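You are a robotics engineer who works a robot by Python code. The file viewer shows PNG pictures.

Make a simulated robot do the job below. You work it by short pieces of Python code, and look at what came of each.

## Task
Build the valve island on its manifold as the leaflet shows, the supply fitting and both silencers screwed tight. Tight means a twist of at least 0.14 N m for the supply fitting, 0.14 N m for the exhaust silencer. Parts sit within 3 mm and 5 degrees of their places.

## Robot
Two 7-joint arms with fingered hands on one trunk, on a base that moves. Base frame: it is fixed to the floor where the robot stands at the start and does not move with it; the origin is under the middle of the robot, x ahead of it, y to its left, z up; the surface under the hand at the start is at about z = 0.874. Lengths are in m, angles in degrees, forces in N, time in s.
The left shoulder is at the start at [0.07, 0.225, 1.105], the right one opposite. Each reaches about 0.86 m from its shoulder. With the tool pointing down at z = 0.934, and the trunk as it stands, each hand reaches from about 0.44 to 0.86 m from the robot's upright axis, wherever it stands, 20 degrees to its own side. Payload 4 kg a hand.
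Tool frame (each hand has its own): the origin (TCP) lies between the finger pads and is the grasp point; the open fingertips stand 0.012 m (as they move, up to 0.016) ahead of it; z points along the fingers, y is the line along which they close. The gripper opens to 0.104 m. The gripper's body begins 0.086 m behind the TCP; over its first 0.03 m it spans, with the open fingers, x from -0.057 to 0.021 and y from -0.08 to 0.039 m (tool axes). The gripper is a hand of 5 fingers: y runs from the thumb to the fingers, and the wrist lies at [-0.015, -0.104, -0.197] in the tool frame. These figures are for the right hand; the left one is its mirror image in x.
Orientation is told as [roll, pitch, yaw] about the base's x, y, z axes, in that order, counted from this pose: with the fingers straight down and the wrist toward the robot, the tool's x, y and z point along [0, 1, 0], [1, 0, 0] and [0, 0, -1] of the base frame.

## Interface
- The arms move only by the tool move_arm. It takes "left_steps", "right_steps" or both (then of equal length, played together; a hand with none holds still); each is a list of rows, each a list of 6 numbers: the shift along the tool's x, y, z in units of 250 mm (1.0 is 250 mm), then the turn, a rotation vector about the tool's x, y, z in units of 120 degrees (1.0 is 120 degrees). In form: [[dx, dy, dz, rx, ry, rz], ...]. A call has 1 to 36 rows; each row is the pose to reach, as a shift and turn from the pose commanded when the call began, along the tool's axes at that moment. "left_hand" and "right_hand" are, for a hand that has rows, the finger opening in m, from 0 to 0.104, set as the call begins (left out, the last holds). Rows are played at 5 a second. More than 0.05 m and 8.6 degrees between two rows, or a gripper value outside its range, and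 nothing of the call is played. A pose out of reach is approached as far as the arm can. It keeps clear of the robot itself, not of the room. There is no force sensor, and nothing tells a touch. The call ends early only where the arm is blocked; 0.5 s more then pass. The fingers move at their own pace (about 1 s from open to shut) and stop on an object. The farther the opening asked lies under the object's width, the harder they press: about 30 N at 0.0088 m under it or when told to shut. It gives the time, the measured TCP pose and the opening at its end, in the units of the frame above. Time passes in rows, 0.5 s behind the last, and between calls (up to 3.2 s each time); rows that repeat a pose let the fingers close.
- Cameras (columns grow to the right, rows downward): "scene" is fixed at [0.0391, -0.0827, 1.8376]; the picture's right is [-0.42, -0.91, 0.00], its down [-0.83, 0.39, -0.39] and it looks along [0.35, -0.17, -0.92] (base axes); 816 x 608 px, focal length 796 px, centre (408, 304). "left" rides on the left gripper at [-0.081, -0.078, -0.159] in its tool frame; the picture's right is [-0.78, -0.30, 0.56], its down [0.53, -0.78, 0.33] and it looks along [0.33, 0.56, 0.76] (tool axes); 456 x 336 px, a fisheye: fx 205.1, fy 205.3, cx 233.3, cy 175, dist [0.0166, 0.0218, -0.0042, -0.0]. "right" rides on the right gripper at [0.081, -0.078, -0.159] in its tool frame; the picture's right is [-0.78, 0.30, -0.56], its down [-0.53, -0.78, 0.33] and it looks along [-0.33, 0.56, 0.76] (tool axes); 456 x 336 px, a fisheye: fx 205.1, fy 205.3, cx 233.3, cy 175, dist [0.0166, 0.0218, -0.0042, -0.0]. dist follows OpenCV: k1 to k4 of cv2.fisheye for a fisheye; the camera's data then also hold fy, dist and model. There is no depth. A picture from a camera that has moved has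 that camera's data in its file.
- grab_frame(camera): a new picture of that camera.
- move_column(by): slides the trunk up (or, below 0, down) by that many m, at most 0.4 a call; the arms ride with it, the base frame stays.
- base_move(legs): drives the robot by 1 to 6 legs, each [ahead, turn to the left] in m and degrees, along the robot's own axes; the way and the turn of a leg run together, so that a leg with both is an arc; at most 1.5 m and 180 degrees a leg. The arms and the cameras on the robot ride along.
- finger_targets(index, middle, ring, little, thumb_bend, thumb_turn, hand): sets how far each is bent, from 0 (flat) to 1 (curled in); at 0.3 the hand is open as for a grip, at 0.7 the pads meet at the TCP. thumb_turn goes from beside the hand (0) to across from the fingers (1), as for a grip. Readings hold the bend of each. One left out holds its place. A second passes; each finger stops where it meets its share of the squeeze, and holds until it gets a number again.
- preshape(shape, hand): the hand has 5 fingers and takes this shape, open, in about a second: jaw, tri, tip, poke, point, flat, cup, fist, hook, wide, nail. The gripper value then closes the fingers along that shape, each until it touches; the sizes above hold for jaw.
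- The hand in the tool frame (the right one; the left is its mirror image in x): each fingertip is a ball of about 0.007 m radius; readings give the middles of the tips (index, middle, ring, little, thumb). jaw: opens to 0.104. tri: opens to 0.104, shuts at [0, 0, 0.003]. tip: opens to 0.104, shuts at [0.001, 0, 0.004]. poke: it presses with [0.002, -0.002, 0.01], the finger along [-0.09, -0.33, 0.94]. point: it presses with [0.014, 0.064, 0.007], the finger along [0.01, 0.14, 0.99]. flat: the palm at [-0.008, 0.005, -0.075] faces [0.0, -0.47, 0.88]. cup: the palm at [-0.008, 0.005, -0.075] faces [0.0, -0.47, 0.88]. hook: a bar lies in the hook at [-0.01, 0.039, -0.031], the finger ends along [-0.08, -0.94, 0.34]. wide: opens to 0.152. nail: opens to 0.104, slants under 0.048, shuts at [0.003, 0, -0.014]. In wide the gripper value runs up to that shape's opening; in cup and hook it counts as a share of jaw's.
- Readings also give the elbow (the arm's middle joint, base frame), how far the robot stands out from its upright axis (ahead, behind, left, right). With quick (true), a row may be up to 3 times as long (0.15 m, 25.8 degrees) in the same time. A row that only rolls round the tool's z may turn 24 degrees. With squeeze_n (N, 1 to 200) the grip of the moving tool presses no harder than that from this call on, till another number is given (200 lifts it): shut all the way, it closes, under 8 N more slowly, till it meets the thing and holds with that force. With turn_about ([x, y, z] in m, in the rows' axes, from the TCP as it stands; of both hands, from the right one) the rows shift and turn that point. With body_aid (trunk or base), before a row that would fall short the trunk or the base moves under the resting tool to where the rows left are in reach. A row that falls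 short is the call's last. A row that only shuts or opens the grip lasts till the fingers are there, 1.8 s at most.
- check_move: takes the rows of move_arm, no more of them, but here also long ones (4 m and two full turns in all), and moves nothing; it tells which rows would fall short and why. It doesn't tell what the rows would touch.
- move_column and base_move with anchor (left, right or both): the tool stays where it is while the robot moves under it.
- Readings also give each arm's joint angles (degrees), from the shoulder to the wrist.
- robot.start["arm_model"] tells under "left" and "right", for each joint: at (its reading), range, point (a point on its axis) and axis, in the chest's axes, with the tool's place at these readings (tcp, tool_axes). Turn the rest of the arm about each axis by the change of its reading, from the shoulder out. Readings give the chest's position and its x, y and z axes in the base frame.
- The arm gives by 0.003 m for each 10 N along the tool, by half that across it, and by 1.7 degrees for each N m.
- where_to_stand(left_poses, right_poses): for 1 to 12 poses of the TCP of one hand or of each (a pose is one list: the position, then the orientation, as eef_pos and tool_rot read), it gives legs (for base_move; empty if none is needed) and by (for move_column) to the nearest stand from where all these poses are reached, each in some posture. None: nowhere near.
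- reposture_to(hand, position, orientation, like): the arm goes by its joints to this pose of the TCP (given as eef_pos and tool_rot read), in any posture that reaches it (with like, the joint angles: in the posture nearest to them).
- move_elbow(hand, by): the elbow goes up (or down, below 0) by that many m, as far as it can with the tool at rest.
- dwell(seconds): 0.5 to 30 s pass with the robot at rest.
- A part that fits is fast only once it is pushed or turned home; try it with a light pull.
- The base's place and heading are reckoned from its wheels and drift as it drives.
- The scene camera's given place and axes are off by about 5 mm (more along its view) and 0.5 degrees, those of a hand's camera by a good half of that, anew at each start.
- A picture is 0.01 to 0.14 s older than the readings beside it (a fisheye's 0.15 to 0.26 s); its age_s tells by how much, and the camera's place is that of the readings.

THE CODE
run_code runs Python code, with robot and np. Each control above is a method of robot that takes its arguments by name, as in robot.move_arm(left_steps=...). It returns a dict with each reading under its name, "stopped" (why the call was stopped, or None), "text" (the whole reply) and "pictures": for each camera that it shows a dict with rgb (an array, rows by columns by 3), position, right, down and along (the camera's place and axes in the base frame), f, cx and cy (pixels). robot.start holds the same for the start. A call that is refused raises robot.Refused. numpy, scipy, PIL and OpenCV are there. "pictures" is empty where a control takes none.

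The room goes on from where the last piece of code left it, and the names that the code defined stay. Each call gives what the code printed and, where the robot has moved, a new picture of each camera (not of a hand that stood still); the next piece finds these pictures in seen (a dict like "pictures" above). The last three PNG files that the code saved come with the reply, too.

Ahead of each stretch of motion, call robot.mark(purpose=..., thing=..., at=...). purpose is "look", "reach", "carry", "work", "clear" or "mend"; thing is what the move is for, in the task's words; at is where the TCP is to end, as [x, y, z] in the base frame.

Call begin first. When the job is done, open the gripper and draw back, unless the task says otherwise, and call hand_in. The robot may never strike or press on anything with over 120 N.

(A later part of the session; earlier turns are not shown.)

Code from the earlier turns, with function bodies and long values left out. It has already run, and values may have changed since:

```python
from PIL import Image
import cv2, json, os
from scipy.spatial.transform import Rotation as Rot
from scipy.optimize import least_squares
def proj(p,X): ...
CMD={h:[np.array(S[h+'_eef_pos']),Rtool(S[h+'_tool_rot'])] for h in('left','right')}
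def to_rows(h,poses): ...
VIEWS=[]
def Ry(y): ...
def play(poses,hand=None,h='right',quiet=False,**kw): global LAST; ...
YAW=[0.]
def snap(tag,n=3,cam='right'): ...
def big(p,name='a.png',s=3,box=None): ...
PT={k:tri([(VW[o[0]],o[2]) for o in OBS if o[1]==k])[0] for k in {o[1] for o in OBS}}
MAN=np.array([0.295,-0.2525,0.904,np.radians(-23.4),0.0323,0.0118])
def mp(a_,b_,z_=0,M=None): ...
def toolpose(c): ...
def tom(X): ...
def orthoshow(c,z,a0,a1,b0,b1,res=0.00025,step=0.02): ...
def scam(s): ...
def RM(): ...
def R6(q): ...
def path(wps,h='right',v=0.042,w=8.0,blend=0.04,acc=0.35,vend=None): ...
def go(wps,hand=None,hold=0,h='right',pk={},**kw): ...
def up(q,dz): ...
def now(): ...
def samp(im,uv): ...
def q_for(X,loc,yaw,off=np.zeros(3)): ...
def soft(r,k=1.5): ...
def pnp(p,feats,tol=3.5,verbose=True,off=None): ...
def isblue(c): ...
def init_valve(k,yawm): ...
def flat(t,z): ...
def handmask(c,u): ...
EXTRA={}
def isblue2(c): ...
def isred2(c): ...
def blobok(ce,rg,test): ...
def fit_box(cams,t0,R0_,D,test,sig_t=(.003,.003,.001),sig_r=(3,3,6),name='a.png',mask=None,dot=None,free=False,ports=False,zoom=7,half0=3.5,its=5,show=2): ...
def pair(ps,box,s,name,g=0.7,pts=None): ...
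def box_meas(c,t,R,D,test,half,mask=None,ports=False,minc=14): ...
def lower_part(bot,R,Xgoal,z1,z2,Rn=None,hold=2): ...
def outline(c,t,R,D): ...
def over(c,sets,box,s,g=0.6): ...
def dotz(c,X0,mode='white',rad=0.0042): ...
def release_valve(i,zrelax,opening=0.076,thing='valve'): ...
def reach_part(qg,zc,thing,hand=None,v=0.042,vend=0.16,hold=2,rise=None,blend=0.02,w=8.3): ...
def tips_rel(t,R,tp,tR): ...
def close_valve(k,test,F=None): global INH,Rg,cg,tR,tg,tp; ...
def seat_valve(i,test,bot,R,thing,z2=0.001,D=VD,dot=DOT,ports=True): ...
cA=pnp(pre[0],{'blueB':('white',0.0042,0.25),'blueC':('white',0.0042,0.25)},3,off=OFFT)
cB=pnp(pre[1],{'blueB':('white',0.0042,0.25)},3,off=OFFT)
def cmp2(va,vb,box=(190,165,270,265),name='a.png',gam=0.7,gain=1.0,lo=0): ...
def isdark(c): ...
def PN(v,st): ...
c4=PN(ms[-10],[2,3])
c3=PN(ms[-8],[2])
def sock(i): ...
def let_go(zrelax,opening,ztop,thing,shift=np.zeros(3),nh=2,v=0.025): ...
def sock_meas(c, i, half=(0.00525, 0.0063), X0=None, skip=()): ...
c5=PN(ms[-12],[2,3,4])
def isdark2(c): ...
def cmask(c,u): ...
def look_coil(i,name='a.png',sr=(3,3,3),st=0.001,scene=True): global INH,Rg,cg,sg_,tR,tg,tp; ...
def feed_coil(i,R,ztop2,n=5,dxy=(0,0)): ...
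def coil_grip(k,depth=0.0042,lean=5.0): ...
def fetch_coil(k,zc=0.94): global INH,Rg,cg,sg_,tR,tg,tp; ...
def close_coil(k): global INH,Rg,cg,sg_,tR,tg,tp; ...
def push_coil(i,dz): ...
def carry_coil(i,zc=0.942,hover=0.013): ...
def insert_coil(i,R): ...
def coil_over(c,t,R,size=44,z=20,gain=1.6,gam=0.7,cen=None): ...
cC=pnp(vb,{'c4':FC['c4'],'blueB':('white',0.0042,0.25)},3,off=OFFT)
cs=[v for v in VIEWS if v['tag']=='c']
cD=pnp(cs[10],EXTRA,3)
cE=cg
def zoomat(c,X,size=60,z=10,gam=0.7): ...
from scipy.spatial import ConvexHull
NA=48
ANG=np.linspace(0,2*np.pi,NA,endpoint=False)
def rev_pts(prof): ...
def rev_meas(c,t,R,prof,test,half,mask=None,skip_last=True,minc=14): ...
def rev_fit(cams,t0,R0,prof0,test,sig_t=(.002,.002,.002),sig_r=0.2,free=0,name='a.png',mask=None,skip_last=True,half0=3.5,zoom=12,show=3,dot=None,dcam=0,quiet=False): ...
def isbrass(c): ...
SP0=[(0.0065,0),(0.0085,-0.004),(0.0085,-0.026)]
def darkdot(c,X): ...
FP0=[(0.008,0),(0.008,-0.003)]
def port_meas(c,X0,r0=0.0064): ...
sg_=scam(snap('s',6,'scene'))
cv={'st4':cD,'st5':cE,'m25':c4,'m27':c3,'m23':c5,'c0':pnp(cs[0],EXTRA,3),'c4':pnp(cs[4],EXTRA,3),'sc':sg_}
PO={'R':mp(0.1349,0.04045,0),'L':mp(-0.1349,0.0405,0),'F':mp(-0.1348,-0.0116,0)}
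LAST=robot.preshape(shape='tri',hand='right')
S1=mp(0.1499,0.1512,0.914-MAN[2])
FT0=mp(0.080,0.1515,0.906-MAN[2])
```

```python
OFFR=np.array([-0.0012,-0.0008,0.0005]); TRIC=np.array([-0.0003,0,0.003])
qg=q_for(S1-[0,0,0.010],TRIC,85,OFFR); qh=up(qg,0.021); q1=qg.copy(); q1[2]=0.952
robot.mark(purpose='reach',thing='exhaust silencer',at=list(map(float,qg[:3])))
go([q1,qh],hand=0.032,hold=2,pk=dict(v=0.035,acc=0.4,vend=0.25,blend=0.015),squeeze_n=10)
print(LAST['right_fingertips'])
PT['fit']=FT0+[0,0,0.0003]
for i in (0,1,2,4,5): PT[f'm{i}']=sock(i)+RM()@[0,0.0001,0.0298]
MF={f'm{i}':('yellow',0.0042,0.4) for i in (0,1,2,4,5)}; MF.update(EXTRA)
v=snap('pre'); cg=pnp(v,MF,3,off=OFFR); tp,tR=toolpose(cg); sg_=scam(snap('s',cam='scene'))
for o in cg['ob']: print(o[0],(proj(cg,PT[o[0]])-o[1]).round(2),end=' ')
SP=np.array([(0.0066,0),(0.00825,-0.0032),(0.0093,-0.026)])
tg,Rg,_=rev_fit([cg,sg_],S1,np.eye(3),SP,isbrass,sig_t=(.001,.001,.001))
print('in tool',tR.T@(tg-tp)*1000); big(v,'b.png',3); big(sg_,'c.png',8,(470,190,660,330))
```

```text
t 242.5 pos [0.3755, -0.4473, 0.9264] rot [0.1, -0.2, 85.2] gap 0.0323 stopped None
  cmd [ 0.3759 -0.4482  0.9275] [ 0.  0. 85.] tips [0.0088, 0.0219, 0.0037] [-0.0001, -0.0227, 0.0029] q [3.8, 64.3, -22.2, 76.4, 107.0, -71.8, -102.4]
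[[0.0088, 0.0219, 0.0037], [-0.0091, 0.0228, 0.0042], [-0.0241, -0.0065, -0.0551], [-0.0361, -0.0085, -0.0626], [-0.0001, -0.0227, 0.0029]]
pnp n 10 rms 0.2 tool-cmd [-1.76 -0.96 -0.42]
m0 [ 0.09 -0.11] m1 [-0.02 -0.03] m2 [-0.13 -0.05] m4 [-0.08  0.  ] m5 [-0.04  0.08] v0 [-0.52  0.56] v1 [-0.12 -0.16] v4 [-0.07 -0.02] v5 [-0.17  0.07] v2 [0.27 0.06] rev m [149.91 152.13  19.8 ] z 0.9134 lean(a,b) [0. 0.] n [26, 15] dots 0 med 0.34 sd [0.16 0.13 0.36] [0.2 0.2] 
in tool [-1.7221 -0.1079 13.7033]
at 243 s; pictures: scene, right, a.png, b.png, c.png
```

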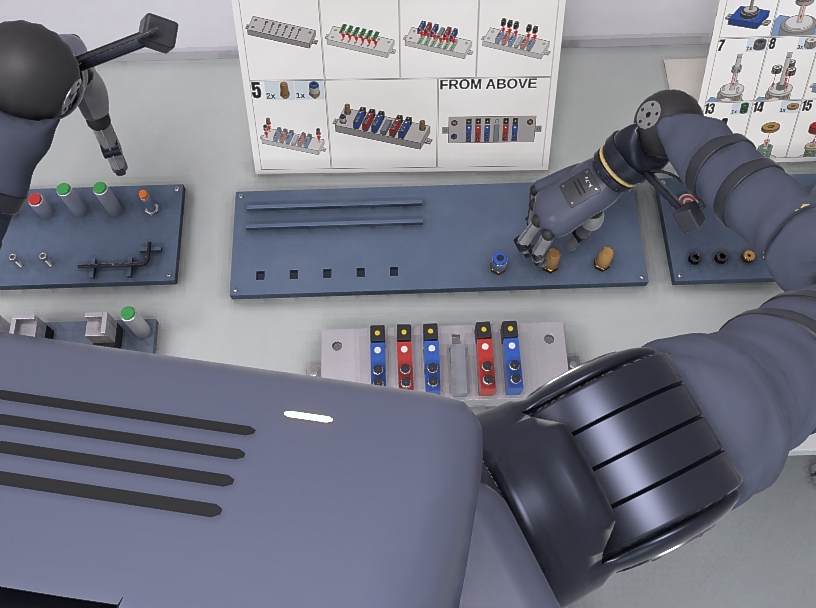

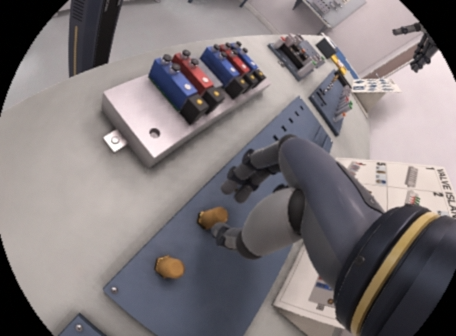

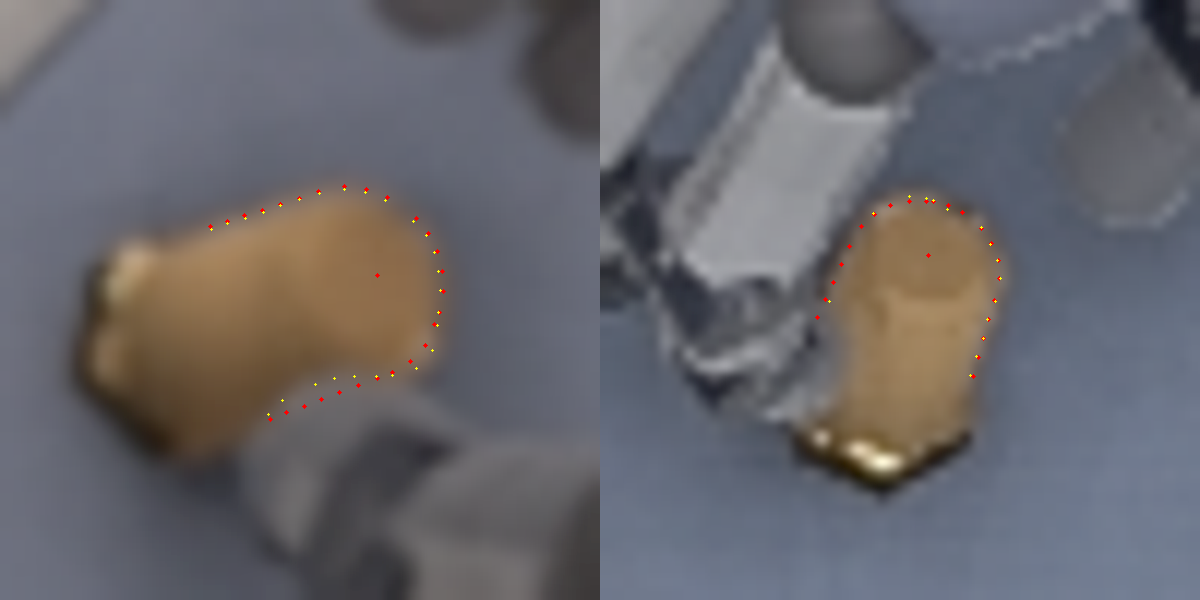

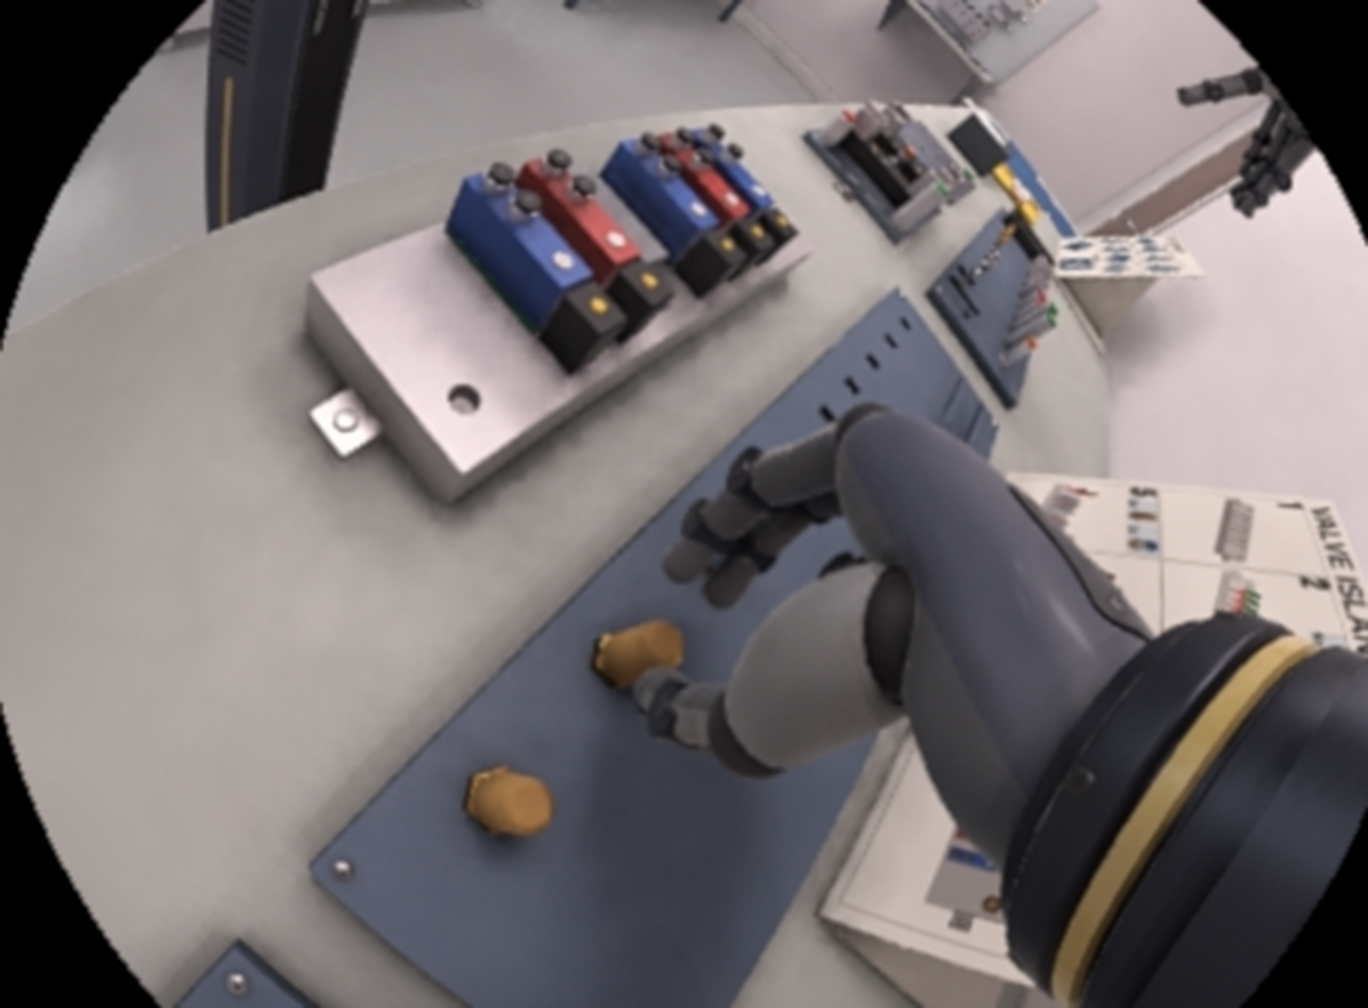

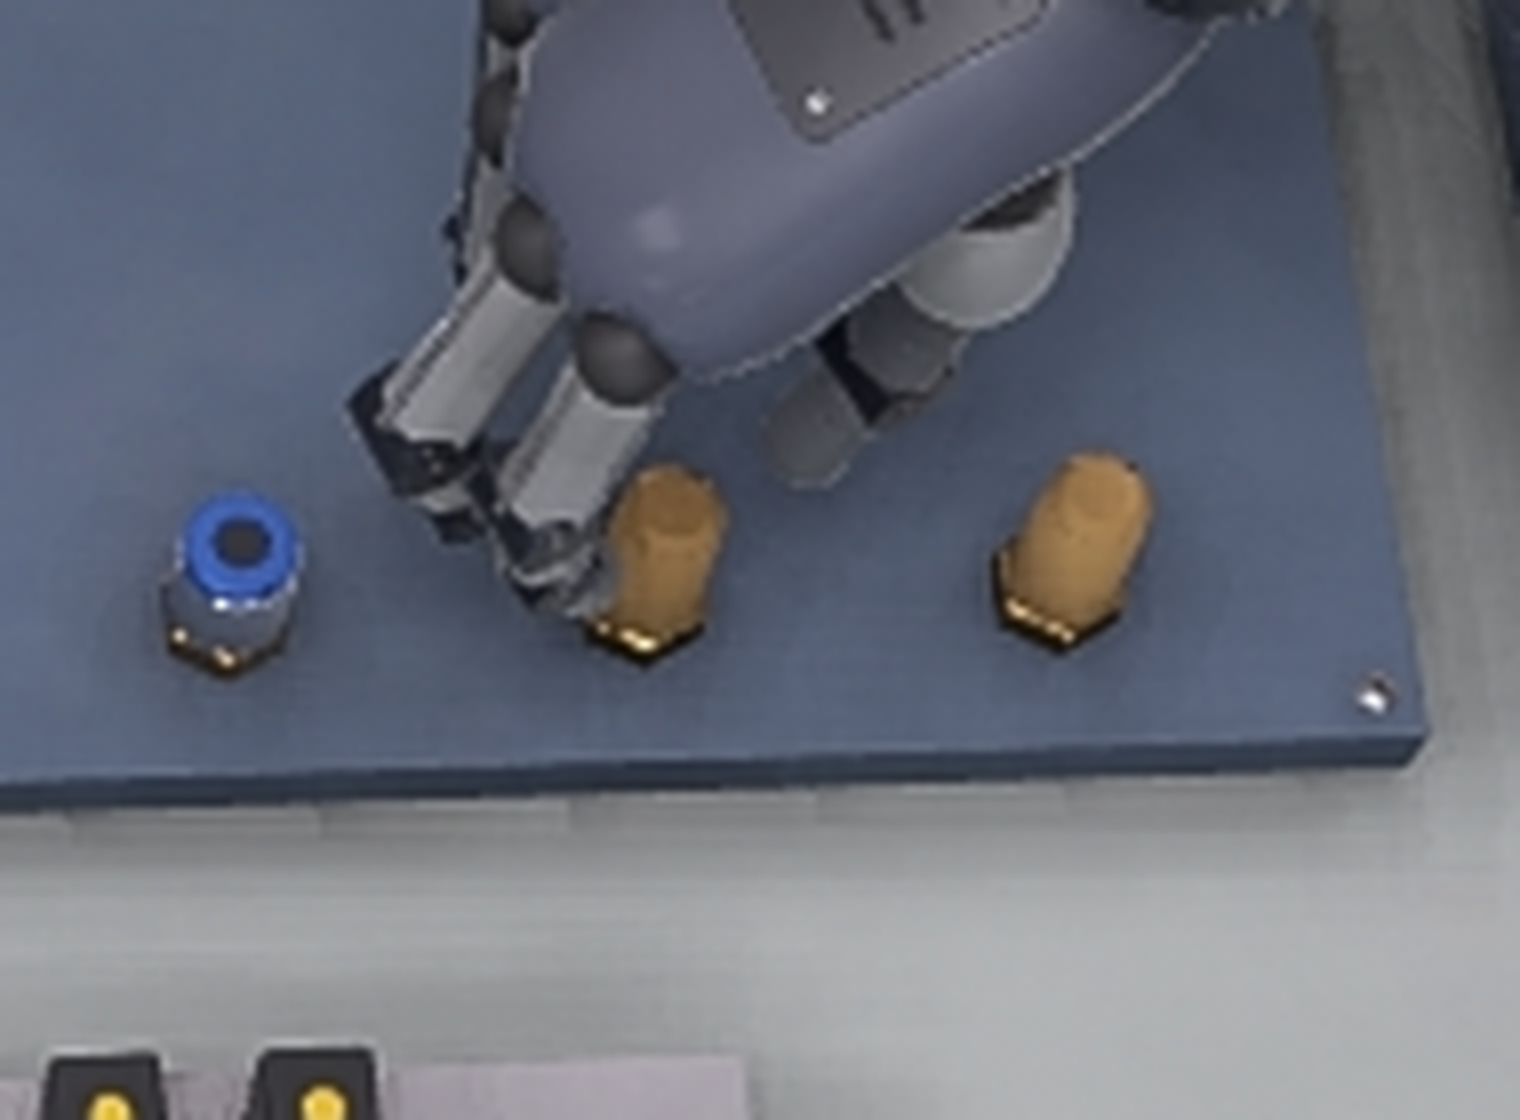

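```python
q=now(); q[:3]+=Ry(q[3])@[-0.0006,0,0.0212]
go([q],hold=1,pk=dict(v=0.01,acc=0.6,vend=0.4))
r=play([tuple(CMD['right'])],hand=0.0,squeeze_n=10); print(r['right_fingertips'])
v=snap('g'); cg=pnp(v,MF,3,off=OFFR); tp,tR=toolpose(cg); sg_=scam(snap('s',cam='scene'))
big(v,'b.png',10,(180,160,280,260)); big(sg_,'c.png',12,(500,220,600,300))
```

```text
t 243.8 pos [0.3765, -0.4484, 0.907] rot [0.1, -0.2, 85.2] gap 0.0324 stopped None
  cmd [ 0.3765 -0.4483  0.9063] [ 0.  0. 85.] tips [0.0099, 0.0231, 0.0041] [-0.0001, -0.0227, 0.0029] q [5.3, 61.4, -23.3, 72.6, 105.4, -72.0, -104.6]
t 245.3 pos [0.3765, -0.448, 0.9073] rot [0.1, -0.2, 85.2] gap 0.0097 stopped None
  cmd [ 0.3765 -0.4483  0.9063] [ 0.  0. 85.] tips [0.0095, 0.0103, 0.0045] [0.0006, -0.0163, 0.0028] q [5.3, 61.5, -23.3, 72.7, 105.4, -72.0, -104.6]
[[0.0095, 0.0103, 0.0045], [-0.0088, 0.0114, 0.0029], [-0.0241, -0.0065, -0.0551], [-0.0361, -0.0085, -0.0626], [0.0006, -0.0163, 0.0028]]
pnp n 8 rms 0.1 tool-cmd [-1.52 -1.17  0.26]
at 245 s; pictures: scene, right, b.png, c.png
```

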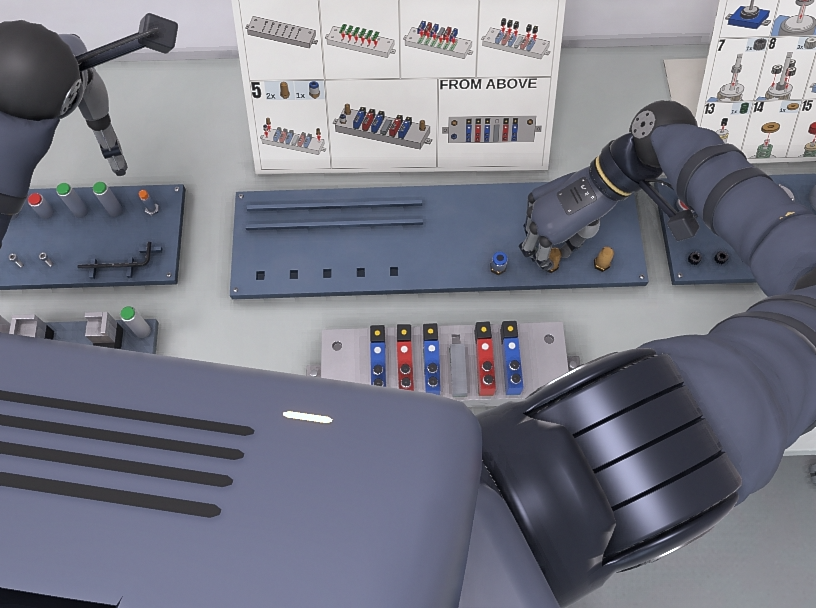

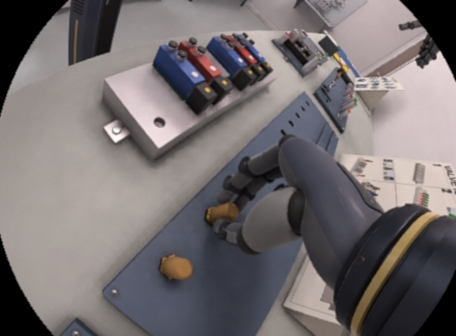

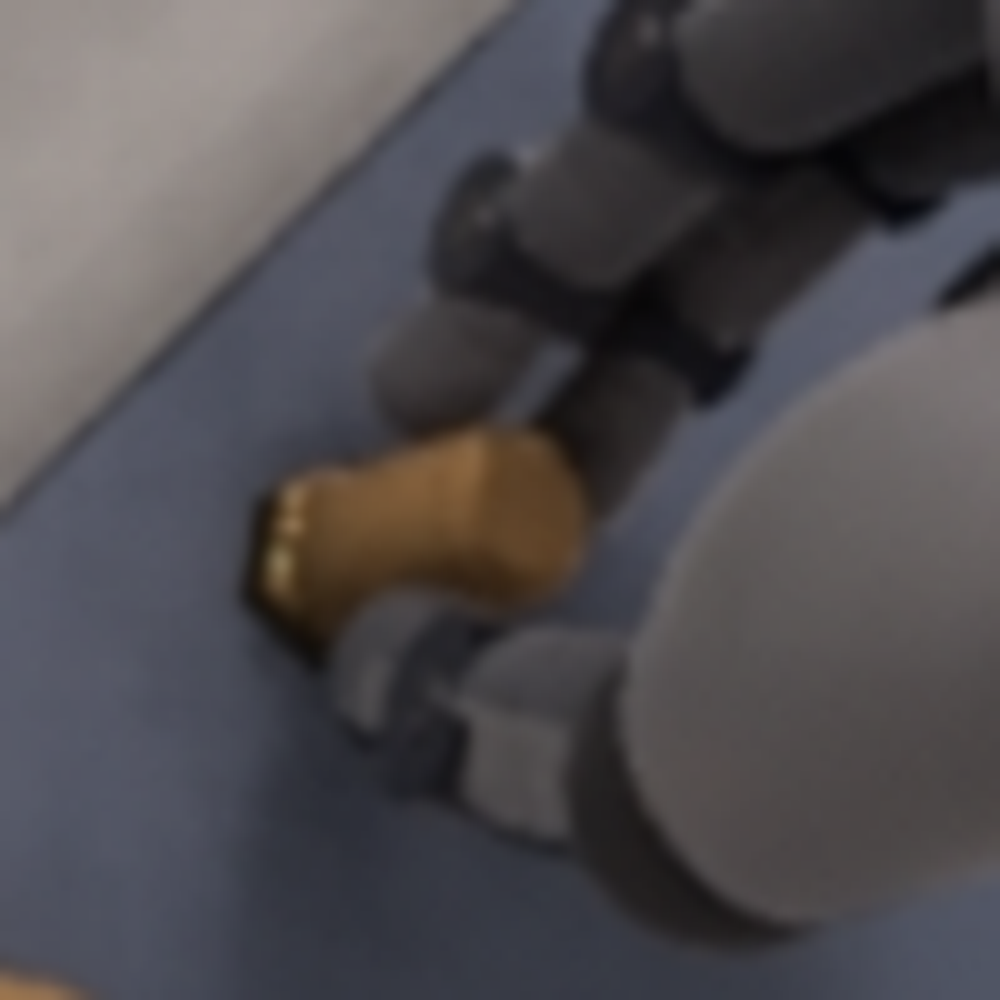

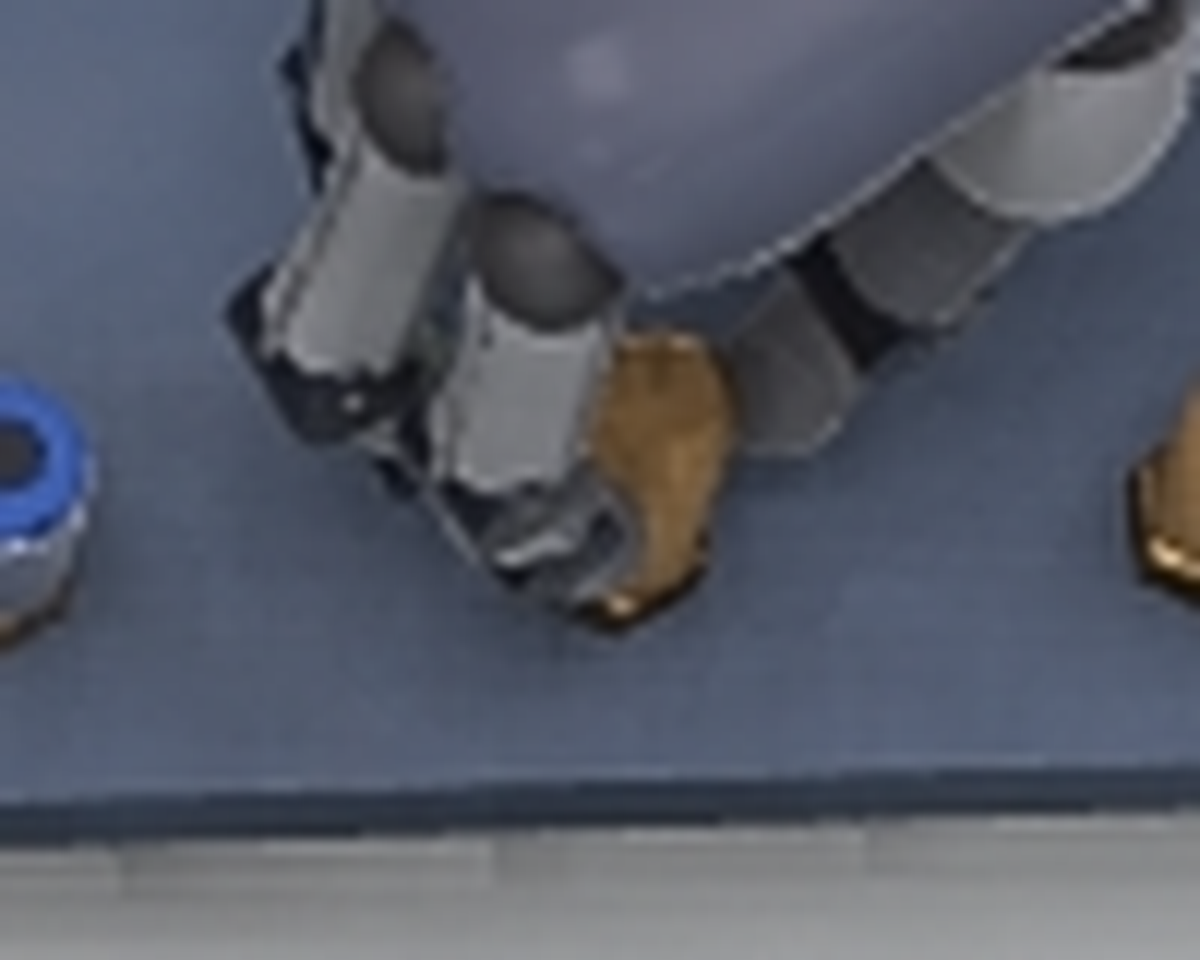

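```python
HMT=np.array([[180+x/10,160+y/10] for x,y in [(318,680),(345,620),(400,578),(470,590),(500,615),(620,620),(1000,620),(1000,1000),(400,800)]],np.float32)
def tmask(c,u):
    if c.get('model') is not None: return cv2.pointPolygonTest(HMT,(float(u[0]),float(u[1])),True)>-1.2
    tpp,tRR=CMD['right']; T=np.array(LAST['right_fingertips'])
    for k in (0,1):
        for s in np.linspace(0,1,8):
            X=tpp+tRR@(T[k]+s*np.array([0.002,0.018,-0.045]))
            if np.linalg.norm(X-c['position'])<np.linalg.norm(tpp-c['position'])+0.005 and np.linalg.norm(proj(c,X)-u)<0.0095*c['f']/np.linalg.norm(X-c['position']): return True
    return False
tg,Rg,_=rev_fit([cg,sg_],S1+[0,0,-0.0004],np.eye(3),SP,isbrass,sig_t=(.0015,.0015,.0005),sig_r=2,mask=tmask)
print('in tool',tR.T@(tg-tp)*1000,np.degrees(tR.T@Rg[:,2])[:2],'foot',tom(tg+Rg@[0,0,-0.037])*1000)
```

```text
rev m [151.   152.7   19.52] z 0.9131 lean(a,b) [-0.  -0.3] n [21, 12] dots 0 med 0.3 sd [0.22 0.18 0.32] [0.9 1. ] 
in tool [-1.0615 -1.1132 -6.5316] [0.2489 0.1772] foot [151.025  152.8816 -17.4815]
at 245 s; pictures: a.png
```

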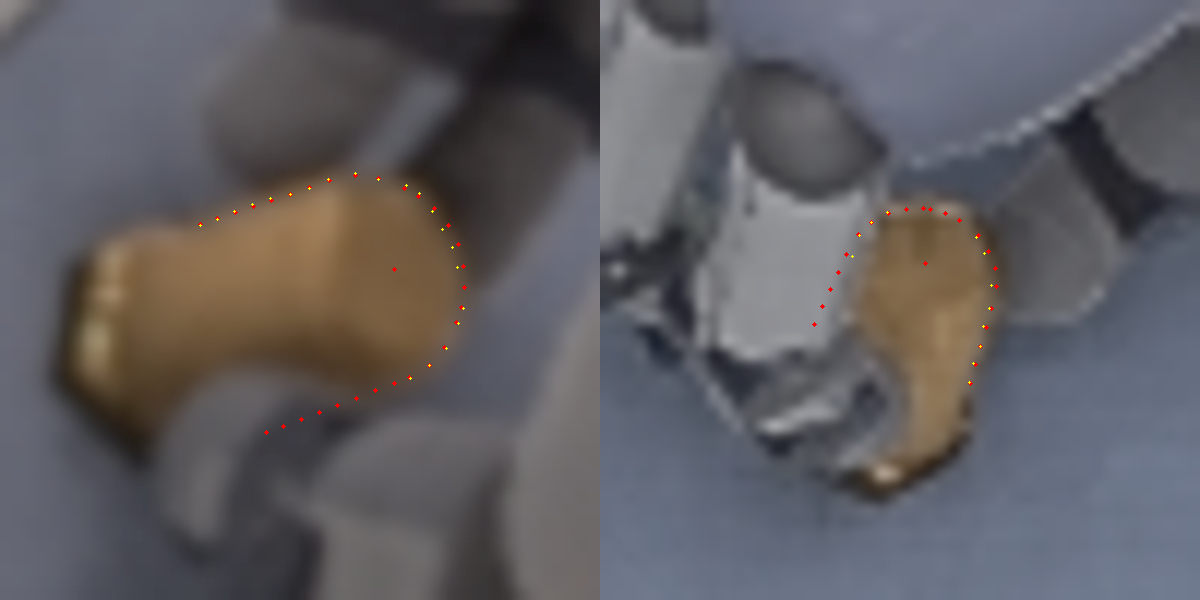

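```python
SH=0.0365
INR=(tR.T@(tg-tp),np.array([0.002,0.0,-1.0]))   # top centre and up-axis in the tool frame
def carry_round(X,H,yaw,thing,hover=0.0135,zc=0.946,via=None,v=0.03):
    qT=q_for(X+[0,0,H+hover],INR[0],yaw,OFFR); q=now(); q0=up(q,0.012); q1=q.copy(); q1[2]=zc; q2=qT.copy(); q2[2]=zc
    Q=[up(q,0.002),up(q,0.006),q0]; C0=CMD['right']; CMD['right']=[q0[:3],R6(q0)]
    W=[q1]+([np.r_[via[:2],zc,(q[3]+yaw)/2 if len(via)<4 else via[3],0,0]] if via is not None else [])+[q2,qT]
    Q+=list(path(W,v=v,w=8.0,acc=0.4,vend=0.2,blend=0.015)); CMD['right']=C0; Q+=[qT,qT]
    tx=robot.check_move(right_steps=to_rows('right',[(x[:3],R6(x)) for x in Q[:36]]))['text']; assert tx.startswith('every row'),tx
    robot.mark(purpose='carry',thing=thing,at=list(map(float,qT[:3]-[0,0,0.007]))); print(len(Q),'rows')
    for i in range(0,len(Q),36): r=play([(x[:3],R6(x)) for x in Q[i:i+36]])
    YAW[0]=qT[3]; return r
def look_round(X,H,prof=None,test=None,st=0.001,sr=2,scene=False,dot=None,skip_last=True,name='a.png',mask=None):
    global INR,tp,tR,cg,tg,Rg,sg_
    v=snap('r'); cg=pnp(v,MF,3,off=OFFR); tp,tR=toolpose(cg); sg_=scam(snap('s',cam='scene'))
    ax=tR@INR[1]; ax/=np.linalg.norm(ax); R0=Rot.from_rotvec(np.cross([0,0,1.],ax)).as_matrix()
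    tg,Rg,_=rev_fit([cg]+([sg_] if scene else []),tp+tR@INR[0],R0,SP if prof is None else prof,test or isbrass,sig_t=(.001,.001,st),sig_r=sr,mask=mask or tmask,dot=dot,skip_last=skip_last,name=name)
    INR=(tR.T@(tg-tp),tR.T@Rg[:,2])
    print('top err',((tom(tg)-tom(X))*1000).round(2),'tip err',((tom(tg+Rg@[0,0,-H-0.007])-tom(X))*1000).round(2),'inh',(INR[0]*1000).round(2),np.degrees(INR[1][:2]).round(1))
carry_round(PO['R'],SH,145,'exhaust silencer'); look_round(PO['R'],SH)
vg=[v for v in VIEWS if v['tag']=='g'][-1]; cmp2(vg,VIEWS[-1],(190,175,270,245),'c.png',gam=0.8,gain=1.4); big(VIEWS[-1],'b.png',3); print(LAST['right_fingertips'])
```

```text
17 rows
t 248.9 pos [0.2786, -0.3908, 0.9366] rot [-0.2, -0.1, 145.1] gap 0.0076 stopped None
  cmd [ 0.279  -0.3907  0.9365] [  0.   0. 145.] tips [0.0086, 0.0082, 0.0043] [0.0004, -0.0144, 0.0024] q [5.9, 66.7, -33.8, 97.1, 91.5, -90.9, -129.7]
pnp n 1 rms 0.71 tool-cmd [-2.04 -0.24  0.47]
rev m [134.12  38.94  50.1 ] z 0.9437 lean(a,b) [ 1.  -0.7] n [20] dots 0 med 0.83 sd [0.53 0.4  0.79] [1.3 1.7] 
top err [-0.78 -1.51 50.1 ] tip err [-1.51 -1.    6.6 ] inh [-1.56 -0.48 -6.66] [0.9 0.5]
[[0.0086, 0.0082, 0.0043], [-0.0095, 0.0097, 0.0019], [-0.0252, -0.0056, -0.0658], [-0.0368, -0.0045, -0.0707], [0.0004, -0.0144, 0.0024]]
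at 249 s; pictures: scene, right, a.png, c.png, b.png
```

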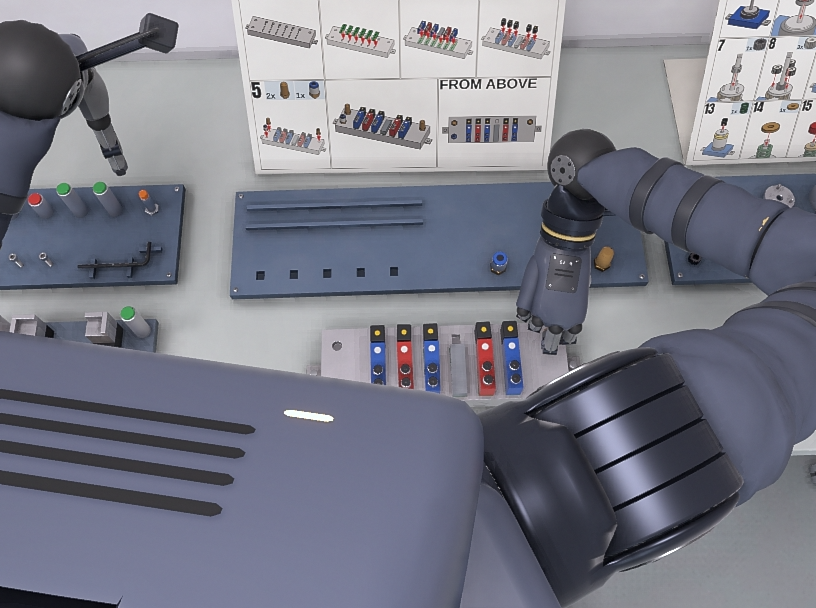

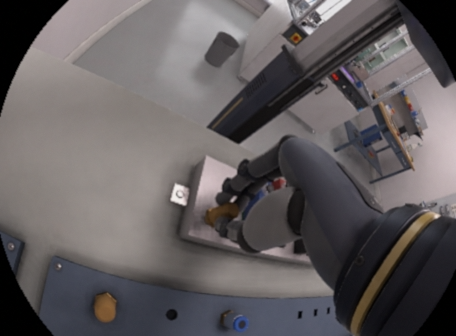

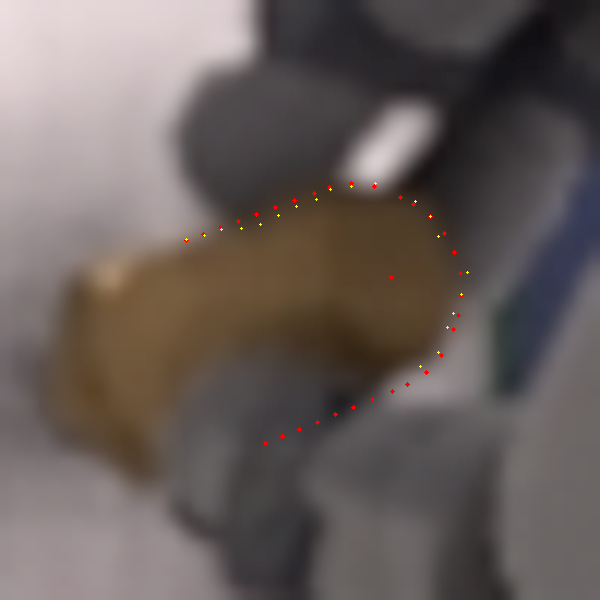

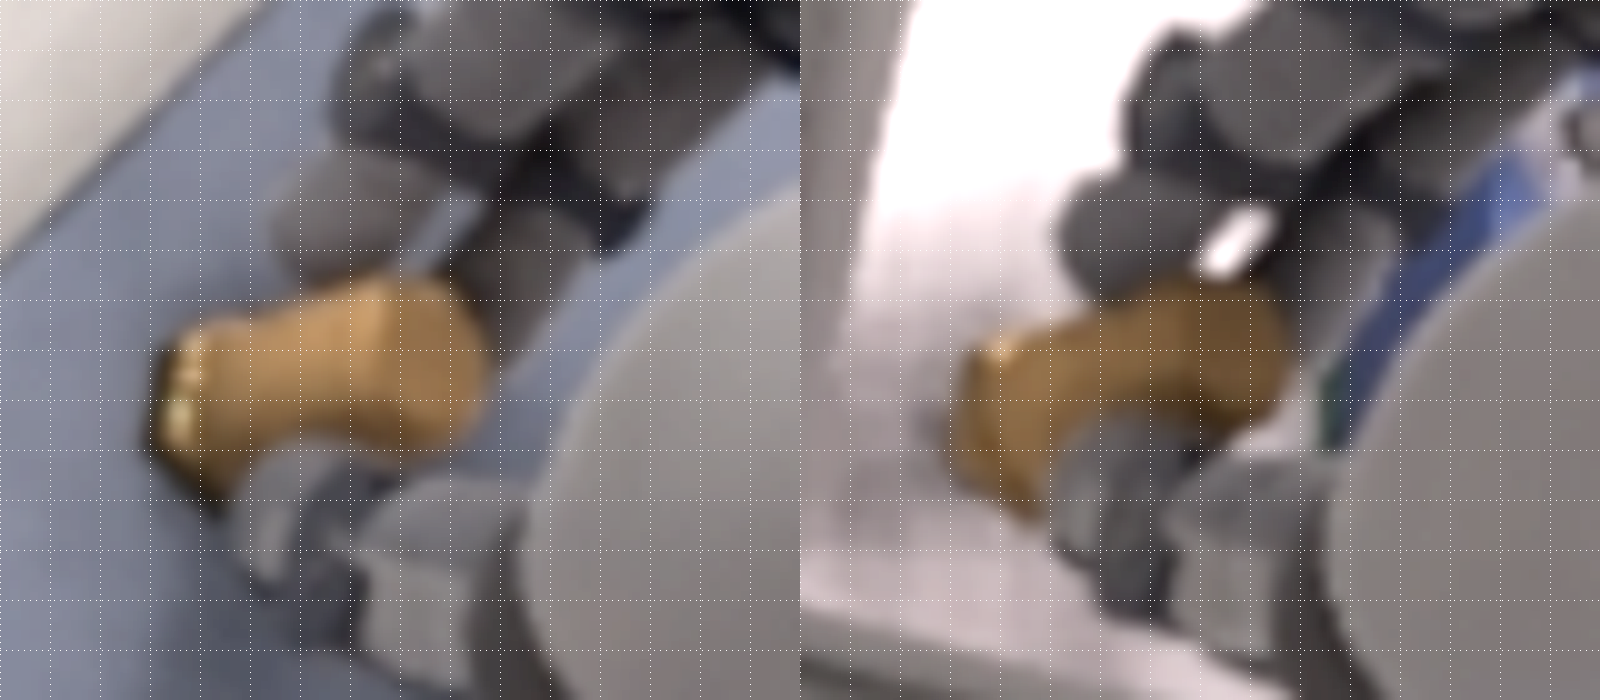

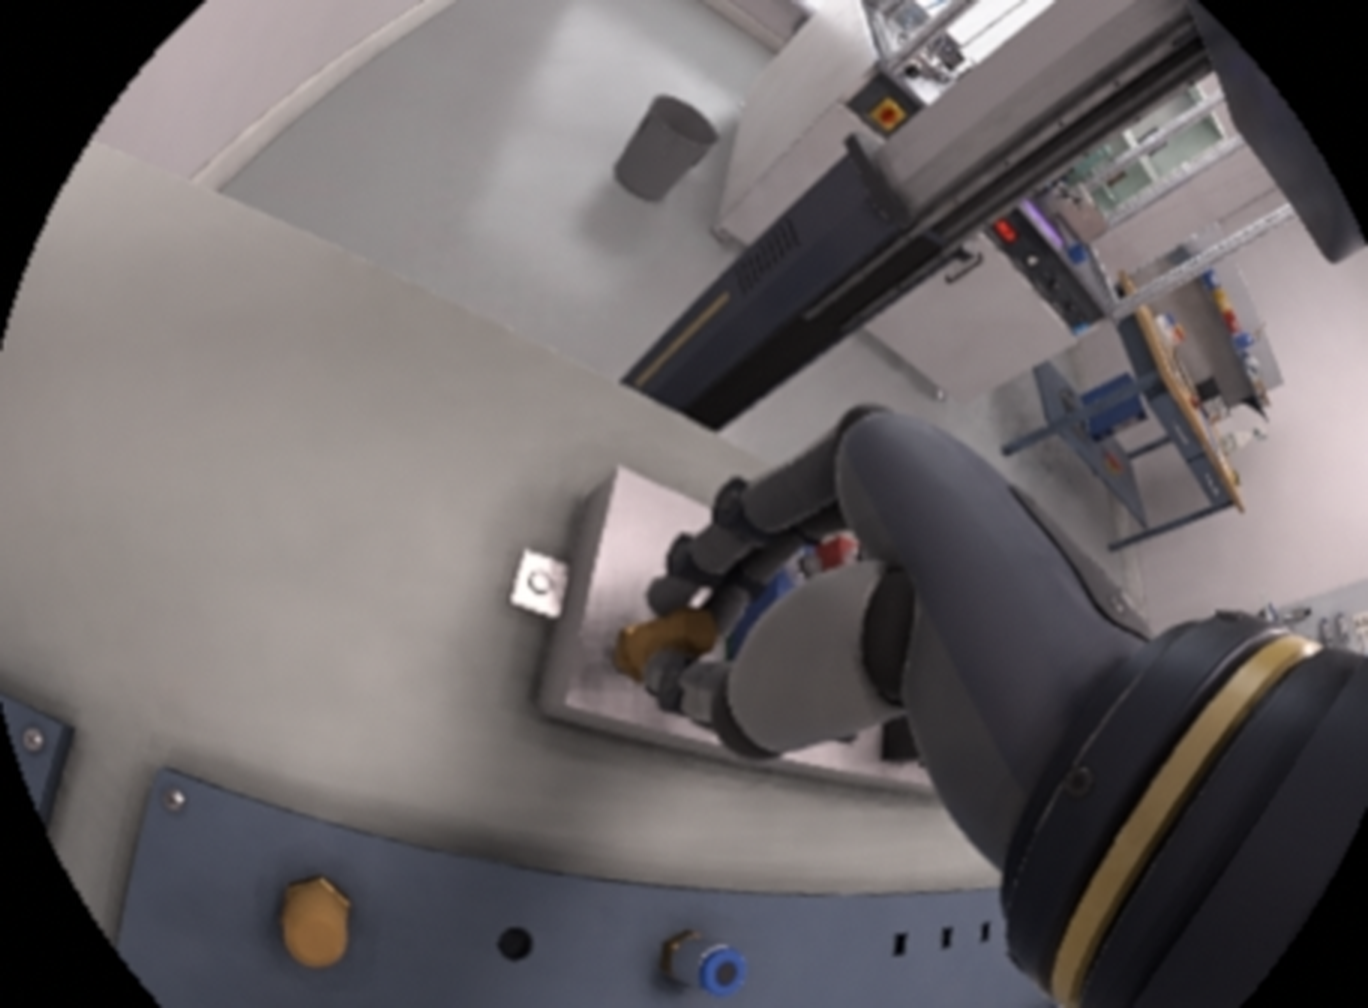

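```python
cH=cg; c85=pnp(vg,MF,3,off=OFFR)
ims=[orthoshow(c,MAN[2],0.10,0.19,-0.05,0.08,0.00018,0.01) for c in (cE,c85,cH)]
Image.fromarray(np.hstack(ims)).save('a.png')
def edge_meas(c,ax,val,rng,half=0.003):
    im=c['rgb'].astype(float); s=np.linspace(-half,half,31); pr=[]
    for w in np.linspace(rng[0],rng[1],15):
        P=np.zeros((31,3)); P[:,ax]=val+s; P[:,1-ax]=w
        pr.append(samp(im,proj(c,mp(0,0,0)+P@RM().T)))
    I=np.mean(pr,0); g=np.linalg.norm(np.gradient(I,axis=0),axis=1); k=np.argmax(g); lo,hi=max(k-5,0),min(k+6,31); w=np.clip(g[lo:hi]-0.3*g[k],0,None)
    return round((val+(w*s[lo:hi]).sum()/w.sum())*1000,2)
for n,c in (('st5',cE),('st4',cD),('85',c85),('sc',scam(sg_)),('now',cH)):
    print(n,edge_meas(c,0,0.155,(0.035,0.058)),edge_meas(c,0,0.155,(-0.03,-0.005)),edge_meas(c,1,0.0635,(0.125,0.150)),edge_meas(c,1,-0.036,(0.125,0.150)))
```

```text
pnp n 8 rms 0.1 tool-cmd [-1.52 -1.17  0.26]
st5 154.49 154.25 63.08 -35.31
st4 155.11 155.06 63.53 -35.83
85 155.77 155.57 64.26 -34.88
sc 154.09 157.42 61.05 -38.26
now 153.77 153.63 62.72 -37.39
at 249 s; pictures: a.png
```

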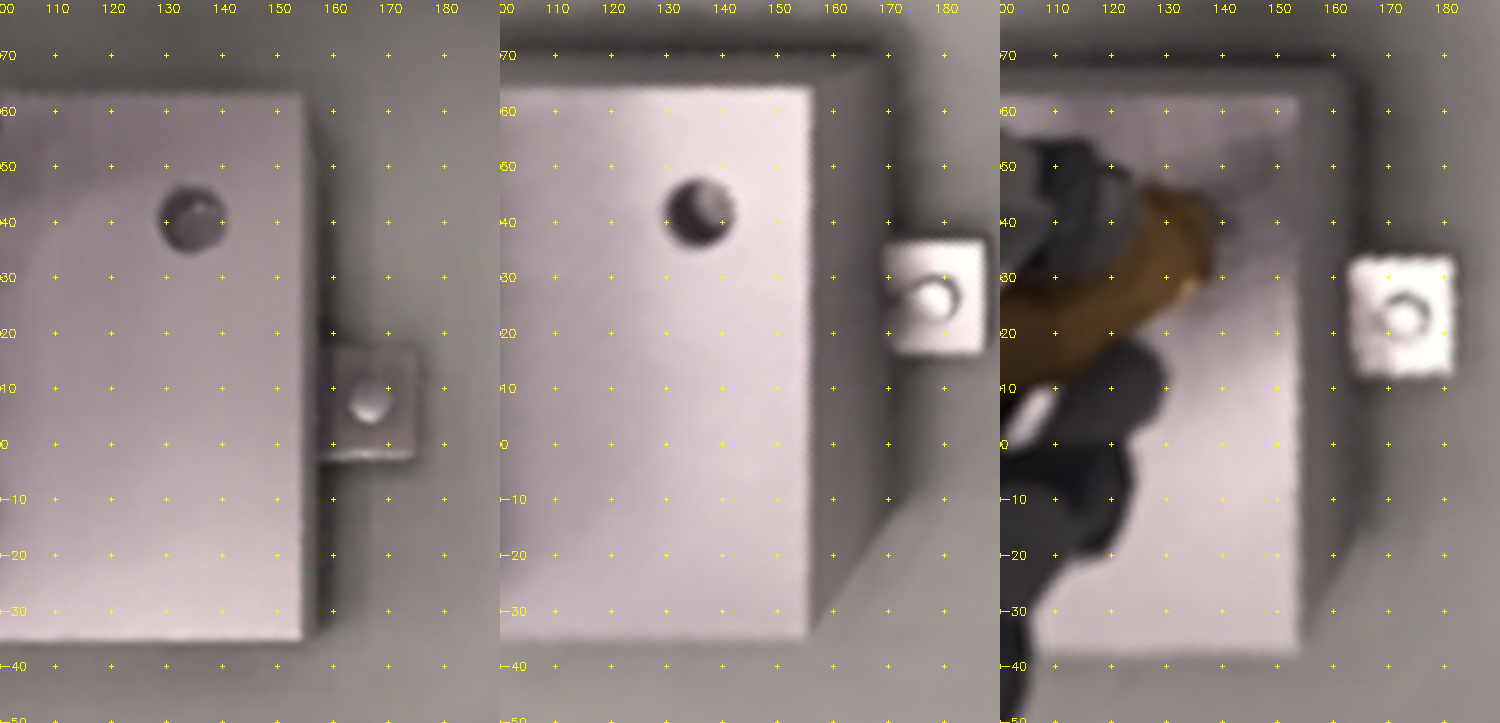

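```python
q=now(); qb=up(q,-0.009); qb[:3]+=RM()@[-0.0002,-0.0002,0]
Q=[q+(qb-q)*(k+1)/6 for k in range(6)]+[qb,qb]
r=play([(x[:3],R6(x)) for x in Q]); print(r['right_fingertips'])
def edge_fix(c):
    return np.array([edge_meas(c,0,0.155,(0.035,0.058))-19.9,edge_meas(c,1,0.0635,(0.125,0.150))-22.9,edge_meas(c,1,0.0635,(0.125,0.150))-edge_meas(c,1,-0.036,(0.125,0.150))])
v0=VIEWS[-1]; look_round(PO['R'],SH); print('port in this view',edge_fix(cg))
cmp2(v0,VIEWS[-1],(180,175,260,245),'c.png',gam=0.8,gain=1.4)
```

```text
t 250.6 pos [0.2802, -0.3902, 0.93] rot [-0.2, -0.1, 145.0] gap 0.0067 stopped None
  cmd [ 0.2789 -0.3904  0.9275] [  0.   0. 145.] tips [0.0086, 0.0082, 0.0043] [0.0004, -0.0144, 0.0024] q [6.1, 65.8, -34.2, 95.9, 90.8, -90.8, -130.3]
[[0.0086, 0.0082, 0.0043], [-0.0085, 0.0102, 0.0037], [-0.0252, -0.0056, -0.0658], [-0.0368, -0.0045, -0.0707], [0.0004, -0.0144, 0.0024]]
no features
rev m [133.31  40.39  42.65] z 0.9362 lean(a,b) [ 0.7 -0.4] n [22] dots 0 med 0.86 sd [0.54 0.36 0.79] [1.4 1.7] 
top err [-1.59 -0.06 42.65] tip err [-2.14  0.27 -0.84] inh [-2.14 -0.29 -6.42] [0.8 0.2]
port in this view [134.53  41.03  99.55]
at 251 s; pictures: scene, right, a.png, c.png
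```

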